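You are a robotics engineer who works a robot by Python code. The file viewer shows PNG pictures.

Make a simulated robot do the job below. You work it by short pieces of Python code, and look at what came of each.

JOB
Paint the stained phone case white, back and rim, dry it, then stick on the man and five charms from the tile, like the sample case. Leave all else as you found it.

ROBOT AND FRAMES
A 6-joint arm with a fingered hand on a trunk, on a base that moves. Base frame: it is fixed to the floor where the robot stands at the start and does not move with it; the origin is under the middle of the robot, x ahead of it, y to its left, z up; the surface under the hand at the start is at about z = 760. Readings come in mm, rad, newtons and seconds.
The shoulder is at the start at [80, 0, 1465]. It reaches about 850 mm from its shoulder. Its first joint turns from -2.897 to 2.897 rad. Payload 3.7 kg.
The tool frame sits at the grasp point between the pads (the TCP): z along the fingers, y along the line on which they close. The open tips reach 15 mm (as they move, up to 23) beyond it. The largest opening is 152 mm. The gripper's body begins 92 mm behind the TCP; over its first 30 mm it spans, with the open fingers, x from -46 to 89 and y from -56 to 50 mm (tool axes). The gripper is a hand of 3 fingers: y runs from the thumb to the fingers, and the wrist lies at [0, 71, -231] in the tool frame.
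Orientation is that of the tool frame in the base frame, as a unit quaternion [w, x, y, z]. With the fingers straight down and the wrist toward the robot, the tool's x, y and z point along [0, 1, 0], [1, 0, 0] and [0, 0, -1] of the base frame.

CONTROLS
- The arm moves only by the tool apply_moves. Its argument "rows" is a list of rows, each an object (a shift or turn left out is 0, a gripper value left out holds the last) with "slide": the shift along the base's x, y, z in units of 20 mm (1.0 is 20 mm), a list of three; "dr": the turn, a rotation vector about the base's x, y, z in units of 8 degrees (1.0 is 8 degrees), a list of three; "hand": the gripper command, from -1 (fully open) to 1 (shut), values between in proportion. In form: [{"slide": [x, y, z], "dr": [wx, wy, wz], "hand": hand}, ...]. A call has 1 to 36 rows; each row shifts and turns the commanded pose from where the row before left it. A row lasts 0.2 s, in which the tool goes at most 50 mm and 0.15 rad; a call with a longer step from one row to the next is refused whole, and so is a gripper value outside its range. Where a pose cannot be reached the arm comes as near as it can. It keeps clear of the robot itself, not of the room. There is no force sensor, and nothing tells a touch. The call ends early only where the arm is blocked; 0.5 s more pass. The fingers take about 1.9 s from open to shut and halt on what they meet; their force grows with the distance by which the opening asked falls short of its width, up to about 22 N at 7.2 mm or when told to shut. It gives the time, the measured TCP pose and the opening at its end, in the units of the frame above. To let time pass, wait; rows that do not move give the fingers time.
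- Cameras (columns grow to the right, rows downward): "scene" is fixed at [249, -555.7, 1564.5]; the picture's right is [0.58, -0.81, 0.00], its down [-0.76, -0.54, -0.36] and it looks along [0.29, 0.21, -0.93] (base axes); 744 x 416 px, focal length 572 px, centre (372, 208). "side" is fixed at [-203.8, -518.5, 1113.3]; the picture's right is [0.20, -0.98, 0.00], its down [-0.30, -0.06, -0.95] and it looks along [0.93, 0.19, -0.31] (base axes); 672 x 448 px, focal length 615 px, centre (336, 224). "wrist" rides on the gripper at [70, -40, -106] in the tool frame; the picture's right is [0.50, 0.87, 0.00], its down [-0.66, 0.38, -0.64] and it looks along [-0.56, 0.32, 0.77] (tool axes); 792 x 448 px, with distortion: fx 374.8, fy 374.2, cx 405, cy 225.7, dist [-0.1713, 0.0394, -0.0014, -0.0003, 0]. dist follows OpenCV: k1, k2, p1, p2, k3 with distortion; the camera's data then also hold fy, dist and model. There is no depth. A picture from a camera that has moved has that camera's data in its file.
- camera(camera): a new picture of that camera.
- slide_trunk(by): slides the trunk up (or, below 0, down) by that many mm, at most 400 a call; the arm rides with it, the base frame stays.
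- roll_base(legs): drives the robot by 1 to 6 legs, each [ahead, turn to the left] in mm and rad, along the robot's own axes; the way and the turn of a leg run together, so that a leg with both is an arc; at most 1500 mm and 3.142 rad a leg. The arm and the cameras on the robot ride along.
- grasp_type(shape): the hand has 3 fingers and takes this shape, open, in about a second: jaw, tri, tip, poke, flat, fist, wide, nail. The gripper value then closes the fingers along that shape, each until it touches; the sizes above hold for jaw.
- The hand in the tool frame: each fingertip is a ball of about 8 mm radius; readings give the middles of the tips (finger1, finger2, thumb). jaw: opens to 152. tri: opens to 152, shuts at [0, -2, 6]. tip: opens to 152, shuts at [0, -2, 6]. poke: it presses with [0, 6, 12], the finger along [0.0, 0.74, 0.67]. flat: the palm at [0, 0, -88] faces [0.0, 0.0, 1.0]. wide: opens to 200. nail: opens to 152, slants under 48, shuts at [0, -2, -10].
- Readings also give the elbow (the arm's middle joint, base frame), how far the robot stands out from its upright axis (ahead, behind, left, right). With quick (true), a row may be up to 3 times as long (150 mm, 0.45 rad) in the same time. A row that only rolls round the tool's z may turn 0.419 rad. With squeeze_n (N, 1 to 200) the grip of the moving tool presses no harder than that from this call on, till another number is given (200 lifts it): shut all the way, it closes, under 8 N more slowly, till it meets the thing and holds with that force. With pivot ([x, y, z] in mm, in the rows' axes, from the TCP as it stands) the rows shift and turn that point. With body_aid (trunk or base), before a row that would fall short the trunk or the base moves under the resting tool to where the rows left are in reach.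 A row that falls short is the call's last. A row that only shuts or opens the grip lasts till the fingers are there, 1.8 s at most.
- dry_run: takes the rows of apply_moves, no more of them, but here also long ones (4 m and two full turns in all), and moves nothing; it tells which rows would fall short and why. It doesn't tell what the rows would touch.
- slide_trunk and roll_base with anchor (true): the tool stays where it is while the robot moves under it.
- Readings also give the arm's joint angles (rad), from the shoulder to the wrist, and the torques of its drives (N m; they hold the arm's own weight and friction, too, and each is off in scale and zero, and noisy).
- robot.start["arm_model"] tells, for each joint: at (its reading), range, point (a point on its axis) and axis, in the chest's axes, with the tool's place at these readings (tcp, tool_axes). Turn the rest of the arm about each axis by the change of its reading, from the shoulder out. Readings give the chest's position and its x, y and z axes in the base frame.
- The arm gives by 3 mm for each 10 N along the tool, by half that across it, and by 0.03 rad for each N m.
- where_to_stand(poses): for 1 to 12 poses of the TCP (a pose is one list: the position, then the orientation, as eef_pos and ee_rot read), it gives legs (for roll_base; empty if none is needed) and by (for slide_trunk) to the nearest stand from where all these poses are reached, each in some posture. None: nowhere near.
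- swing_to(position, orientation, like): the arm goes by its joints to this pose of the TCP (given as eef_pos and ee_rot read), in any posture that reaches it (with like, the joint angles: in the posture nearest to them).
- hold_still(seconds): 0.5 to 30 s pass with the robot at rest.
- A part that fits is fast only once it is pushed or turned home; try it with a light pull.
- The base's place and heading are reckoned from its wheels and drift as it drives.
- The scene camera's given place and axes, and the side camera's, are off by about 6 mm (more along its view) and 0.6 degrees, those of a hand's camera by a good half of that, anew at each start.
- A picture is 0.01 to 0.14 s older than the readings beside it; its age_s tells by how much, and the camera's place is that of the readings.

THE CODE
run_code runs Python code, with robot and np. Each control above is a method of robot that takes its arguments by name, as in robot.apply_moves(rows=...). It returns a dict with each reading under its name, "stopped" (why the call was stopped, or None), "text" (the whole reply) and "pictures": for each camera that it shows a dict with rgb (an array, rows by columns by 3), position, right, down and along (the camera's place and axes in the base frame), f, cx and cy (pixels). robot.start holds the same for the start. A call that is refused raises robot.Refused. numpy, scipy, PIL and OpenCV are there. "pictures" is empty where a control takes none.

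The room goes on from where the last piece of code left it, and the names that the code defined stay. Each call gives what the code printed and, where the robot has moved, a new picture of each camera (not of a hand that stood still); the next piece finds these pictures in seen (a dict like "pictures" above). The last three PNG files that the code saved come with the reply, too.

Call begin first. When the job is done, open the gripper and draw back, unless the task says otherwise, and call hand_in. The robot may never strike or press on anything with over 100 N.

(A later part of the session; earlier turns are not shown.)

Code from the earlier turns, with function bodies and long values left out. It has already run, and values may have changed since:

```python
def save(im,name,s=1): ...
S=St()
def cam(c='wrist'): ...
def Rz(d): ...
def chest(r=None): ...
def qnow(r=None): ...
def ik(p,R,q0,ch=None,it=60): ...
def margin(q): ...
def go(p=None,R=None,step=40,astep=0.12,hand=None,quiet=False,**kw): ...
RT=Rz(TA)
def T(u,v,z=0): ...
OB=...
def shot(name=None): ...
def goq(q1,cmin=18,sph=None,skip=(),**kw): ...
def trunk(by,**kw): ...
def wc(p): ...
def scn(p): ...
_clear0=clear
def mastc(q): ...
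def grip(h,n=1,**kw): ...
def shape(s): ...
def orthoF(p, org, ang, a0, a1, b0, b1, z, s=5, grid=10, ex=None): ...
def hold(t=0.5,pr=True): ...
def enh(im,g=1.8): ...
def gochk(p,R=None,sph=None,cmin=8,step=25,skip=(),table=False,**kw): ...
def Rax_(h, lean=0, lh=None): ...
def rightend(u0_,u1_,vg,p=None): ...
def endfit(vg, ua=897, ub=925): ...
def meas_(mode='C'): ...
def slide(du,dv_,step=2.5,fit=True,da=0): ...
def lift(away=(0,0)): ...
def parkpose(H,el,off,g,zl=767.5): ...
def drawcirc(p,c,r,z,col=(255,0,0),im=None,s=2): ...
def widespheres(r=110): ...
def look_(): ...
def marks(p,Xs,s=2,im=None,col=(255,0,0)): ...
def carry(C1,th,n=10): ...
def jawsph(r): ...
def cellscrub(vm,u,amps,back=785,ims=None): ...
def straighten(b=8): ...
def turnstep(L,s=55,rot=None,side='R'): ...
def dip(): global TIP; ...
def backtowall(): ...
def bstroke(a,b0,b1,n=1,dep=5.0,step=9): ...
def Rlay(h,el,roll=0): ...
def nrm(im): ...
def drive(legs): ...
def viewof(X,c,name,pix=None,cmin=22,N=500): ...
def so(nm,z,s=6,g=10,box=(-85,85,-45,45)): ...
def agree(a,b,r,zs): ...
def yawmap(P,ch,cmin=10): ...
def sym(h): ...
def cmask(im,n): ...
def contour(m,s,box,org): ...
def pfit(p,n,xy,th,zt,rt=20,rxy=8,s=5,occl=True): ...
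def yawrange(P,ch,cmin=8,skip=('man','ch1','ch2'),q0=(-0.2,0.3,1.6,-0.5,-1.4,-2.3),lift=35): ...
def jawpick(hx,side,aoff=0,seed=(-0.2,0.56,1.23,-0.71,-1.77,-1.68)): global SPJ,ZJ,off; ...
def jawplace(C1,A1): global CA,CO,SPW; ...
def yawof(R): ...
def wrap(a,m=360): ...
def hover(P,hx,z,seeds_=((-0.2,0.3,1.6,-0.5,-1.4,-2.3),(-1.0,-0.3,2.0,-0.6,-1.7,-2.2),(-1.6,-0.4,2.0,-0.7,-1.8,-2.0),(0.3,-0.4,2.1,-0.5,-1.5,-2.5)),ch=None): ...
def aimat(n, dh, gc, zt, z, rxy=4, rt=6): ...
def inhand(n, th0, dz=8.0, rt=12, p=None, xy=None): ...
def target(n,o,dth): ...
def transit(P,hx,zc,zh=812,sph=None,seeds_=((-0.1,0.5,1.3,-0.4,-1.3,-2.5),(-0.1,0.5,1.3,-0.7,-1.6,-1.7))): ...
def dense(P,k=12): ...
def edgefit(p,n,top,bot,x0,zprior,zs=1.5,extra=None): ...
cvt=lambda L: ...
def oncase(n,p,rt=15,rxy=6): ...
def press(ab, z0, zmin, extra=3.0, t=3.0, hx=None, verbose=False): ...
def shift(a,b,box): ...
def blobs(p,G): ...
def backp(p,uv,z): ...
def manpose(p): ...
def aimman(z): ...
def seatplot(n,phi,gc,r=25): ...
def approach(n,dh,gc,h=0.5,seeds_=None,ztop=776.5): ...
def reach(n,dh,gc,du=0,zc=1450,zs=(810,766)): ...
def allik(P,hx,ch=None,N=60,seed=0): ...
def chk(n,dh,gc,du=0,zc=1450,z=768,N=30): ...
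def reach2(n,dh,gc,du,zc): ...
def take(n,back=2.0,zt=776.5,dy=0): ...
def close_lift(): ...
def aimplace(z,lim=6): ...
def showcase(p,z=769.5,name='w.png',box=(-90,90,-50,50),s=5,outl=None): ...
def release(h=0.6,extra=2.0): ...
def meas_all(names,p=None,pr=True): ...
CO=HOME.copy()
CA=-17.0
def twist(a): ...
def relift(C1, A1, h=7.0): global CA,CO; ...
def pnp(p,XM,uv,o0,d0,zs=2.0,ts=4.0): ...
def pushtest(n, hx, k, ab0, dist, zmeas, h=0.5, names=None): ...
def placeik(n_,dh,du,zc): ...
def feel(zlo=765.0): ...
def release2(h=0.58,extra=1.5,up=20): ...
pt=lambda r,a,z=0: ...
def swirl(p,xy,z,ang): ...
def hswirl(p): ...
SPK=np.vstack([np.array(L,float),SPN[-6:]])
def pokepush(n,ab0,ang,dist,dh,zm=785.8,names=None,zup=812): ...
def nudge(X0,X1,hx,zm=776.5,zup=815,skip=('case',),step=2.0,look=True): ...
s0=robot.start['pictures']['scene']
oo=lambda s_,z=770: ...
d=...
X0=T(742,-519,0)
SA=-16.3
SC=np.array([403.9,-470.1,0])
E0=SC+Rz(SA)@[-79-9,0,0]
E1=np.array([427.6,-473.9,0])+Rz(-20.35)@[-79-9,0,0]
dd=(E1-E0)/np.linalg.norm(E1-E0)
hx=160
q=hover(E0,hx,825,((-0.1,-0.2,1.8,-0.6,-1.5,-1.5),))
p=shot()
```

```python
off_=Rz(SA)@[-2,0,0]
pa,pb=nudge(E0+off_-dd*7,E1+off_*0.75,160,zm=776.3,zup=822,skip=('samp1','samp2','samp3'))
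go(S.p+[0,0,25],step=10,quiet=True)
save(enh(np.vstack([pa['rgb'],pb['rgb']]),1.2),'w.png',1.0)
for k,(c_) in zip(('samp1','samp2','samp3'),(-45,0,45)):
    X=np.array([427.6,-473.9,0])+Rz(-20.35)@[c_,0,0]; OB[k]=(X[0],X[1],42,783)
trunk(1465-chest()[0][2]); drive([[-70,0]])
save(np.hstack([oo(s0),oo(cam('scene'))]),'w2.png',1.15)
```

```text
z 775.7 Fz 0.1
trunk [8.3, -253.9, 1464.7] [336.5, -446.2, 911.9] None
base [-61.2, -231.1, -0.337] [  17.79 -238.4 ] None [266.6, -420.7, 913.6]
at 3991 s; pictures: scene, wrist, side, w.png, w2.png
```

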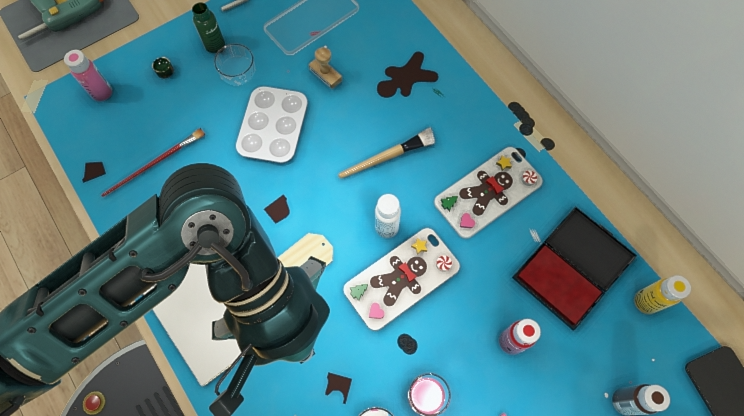

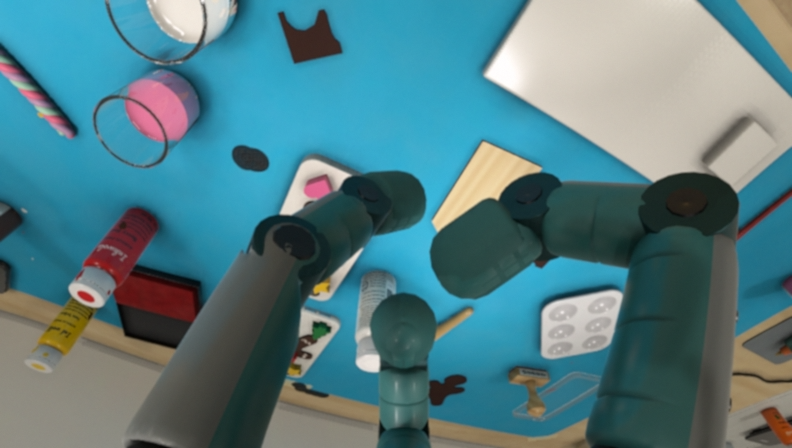

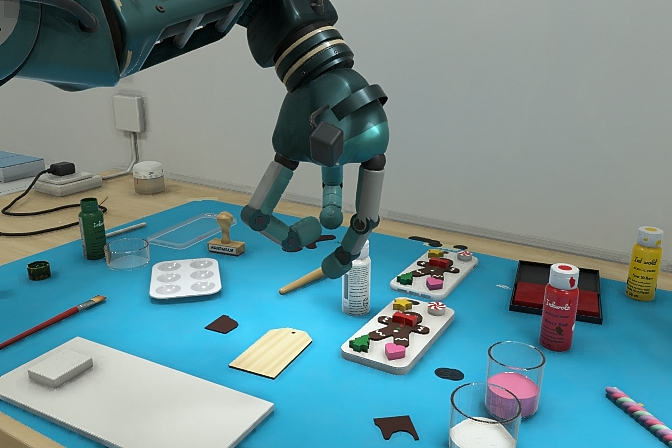

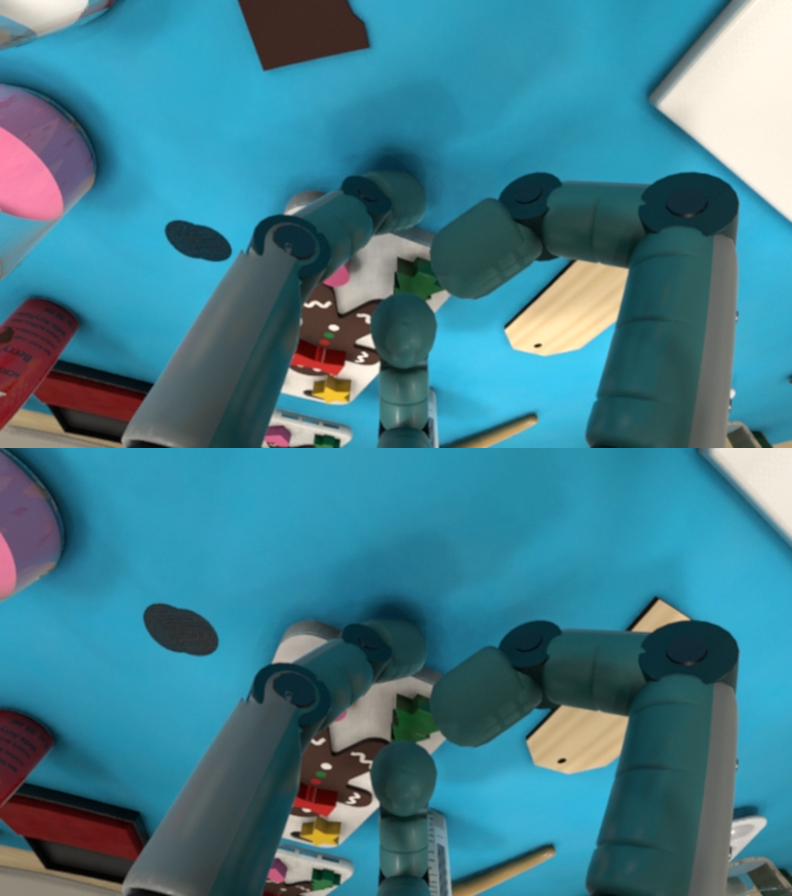

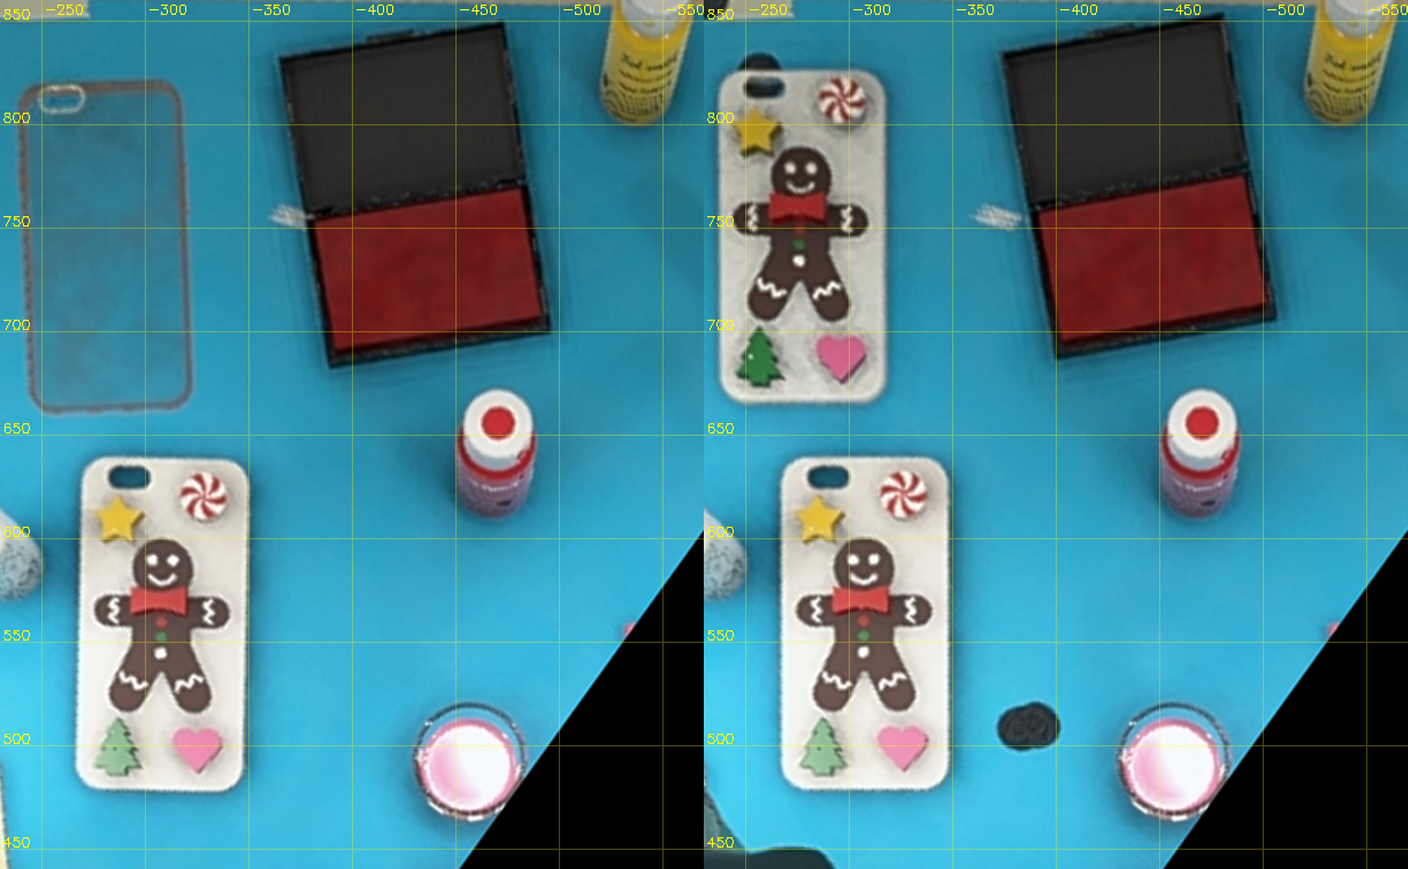

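```python
ims=[cam('scene') for i in range(4)]; sM=dict(ims[0]); sM['rgb']=np.mean([i_['rgb'] for i_ in ims],0).astype(np.uint8)
def samp(p,C,A,ab,z,r=2.5):
    im=orthoF(p,C,A,ab[0]-r,ab[0]+r,ab[1]-r,ab[1]+r,z,4,0); return im.reshape(-1,3).mean(0)
SC2=np.array([428.0,-472.8,0]); q_=scn(sM)
for nm,C,A in (('mine',CO,CA),('sample',SC2,-20.35)):
    w=np.array([samp(q_,C,A,ab,769.5) for ab in ((-15,30),(-15,-29),(30,-28),(26,29),(62,2),(-60,2))]); st=samp(q_,C,A,(47.5,21),777.5,2); mt=np.mean([samp(q_,C,A,ab,760,4) for ab in ((-30,-58),(20,-58))],0)
    print(nm,'white',w.mean(0).round(),w.mean(1).round(),'star',st.round(),'mat',mt.round(),'white/star R',(w.mean(0)[0]/st[0]).round(2),'white/mat B',(w.mean(0)[2]/mt[2]).round(2))
A_=orthoF(q_,CO,CA,-88,88,-48,48,772,4.5,0); B_=orthoF(q_,SC2,-20.35,-88,88,-48,48,772,4.5,0)
save(np.hstack([enh(A_,1.22),B_]),'w.png')
```

```text
mine white [189. 188. 177.] [197. 193. 179. 175. 167. 196.] star [178. 147.  33.] mat [ 38. 138. 166.] white/star R 1.06 white/mat B 1.06
sample white [232. 230. 222.] [243. 235. 227. 219. 217. 226.] star [227. 192.  58.] mat [ 60. 182. 217.] white/star R 1.02 white/mat B 1.02
at 3991 s; pictures: w.png
```

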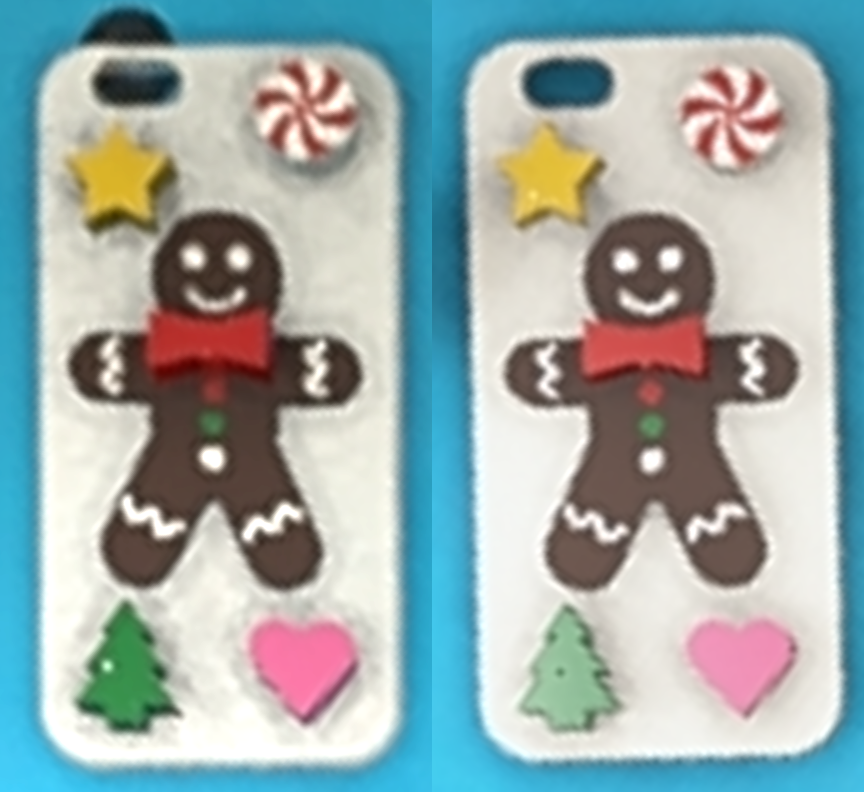

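```python
go(S.p+[0,0,40],step=10,quiet=True)
shape('jaw'); grip(-1.0,squeeze_n=200); drive([[-120,0]]); hold(3.0)
e1,e2=cam('scene'),cam('side'); st=robot.start['pictures']
save(np.vstack([st['scene']['rgb'],e1['rgb']]),'w.png',1.5)
save(np.vstack([st['side']['rgb'],e2['rgb']]),'w2.png',1.5)
```

```text
jaw 147.2 [[69.4, 40.5, 7.1], [-69.5, 40.2, 6.9], [-0.4, -81.6, 7.5]]
-1.0 gap 150.7 [[72.9, 41.2, 6.5], [-73.0, 42.2, 6.1], [-0.5, -84.9, 6.4]] [269.3, -422.5, 952.5]
base [-170.9, -188.6, -0.331] [ -99.78 -234.14] None [158.4, -385.0, 952.0]
hold 3998.1 151.1 [[72.9, 41.2, 6.5], [-73.0, 42.2, 6.1], [-0.5, -84.9, 6.4]] [154.0, -384.0, 952.5] [0.5, 6.77, 0.01, 4.81, -0.61, 0.16, -0.08]
at 3998 s; pictures: scene, wrist, side, w.png, w2.png
```

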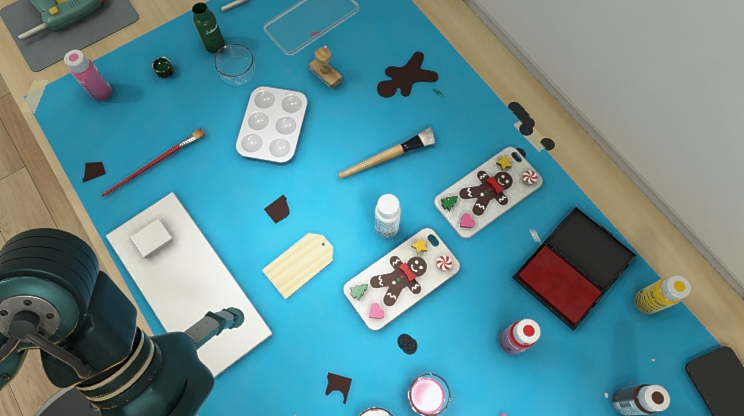

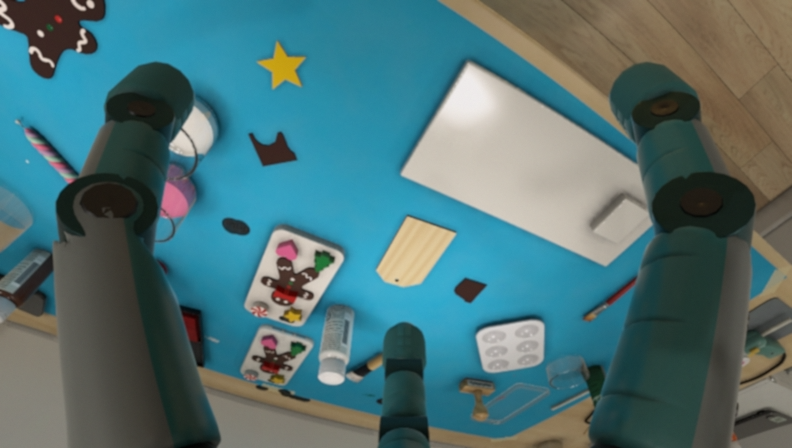

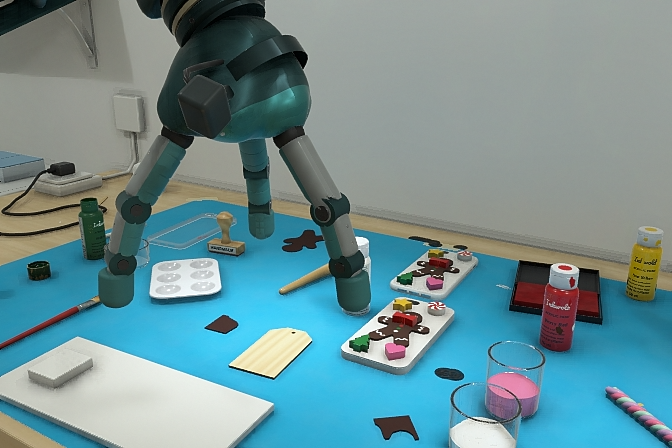

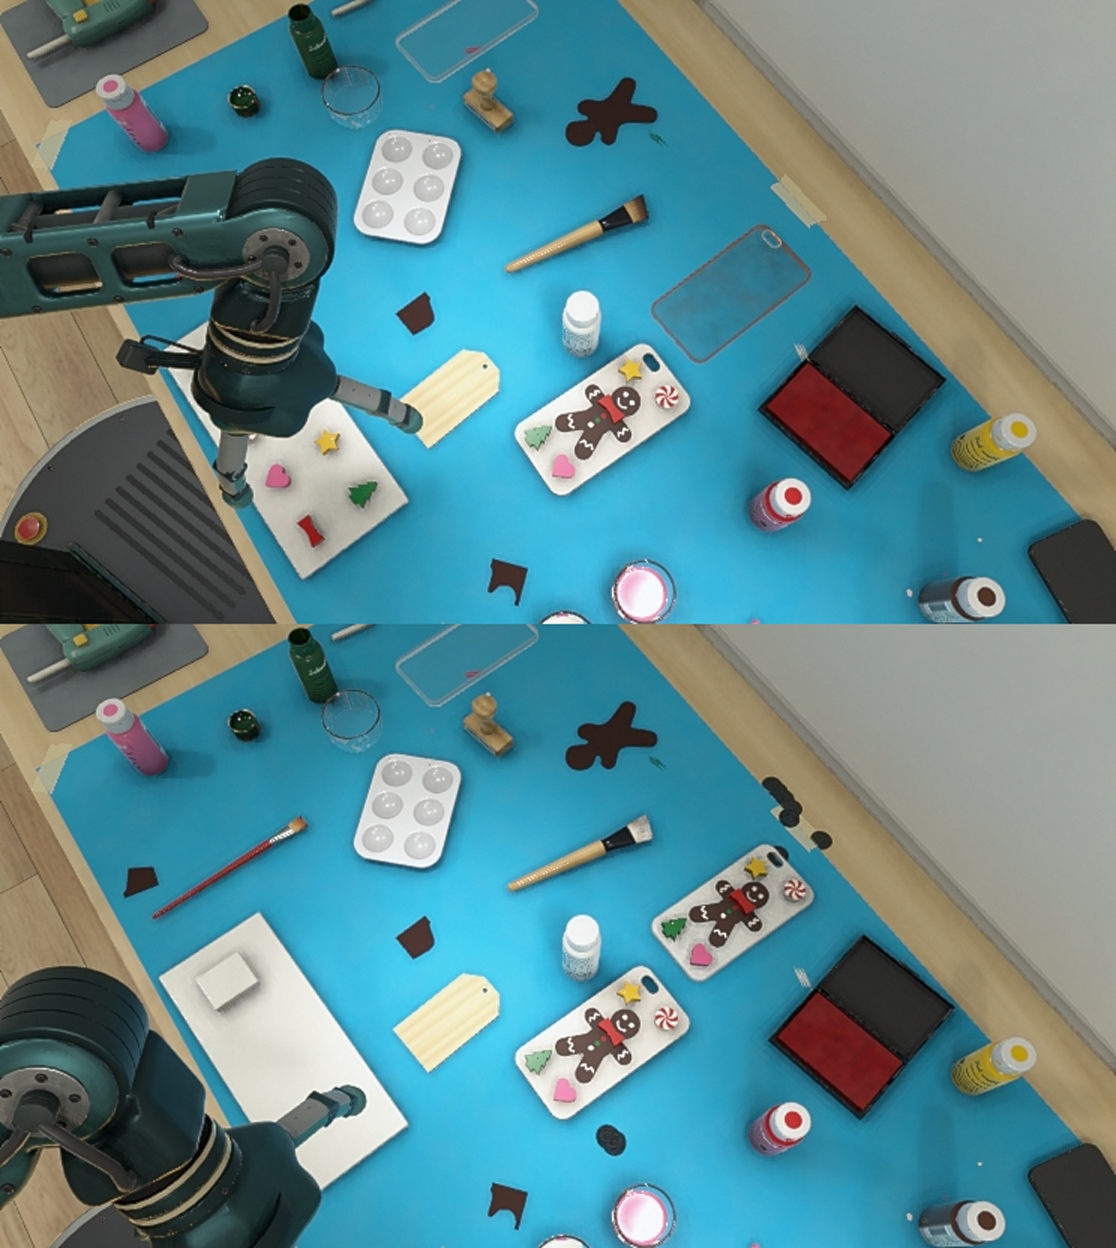

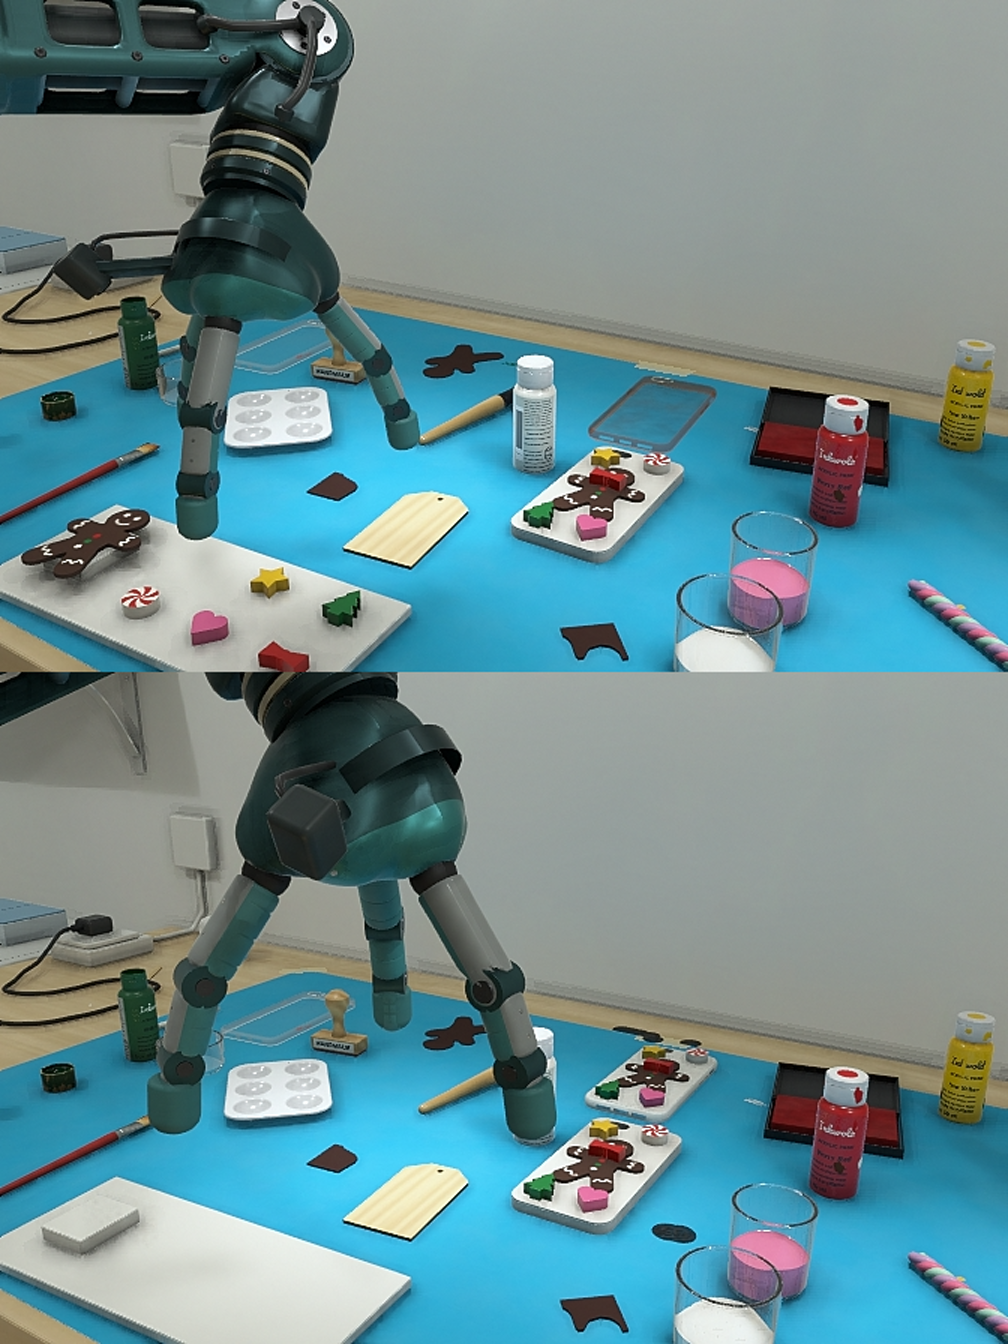

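Request:
hand_in()

```text
Handed in.
```

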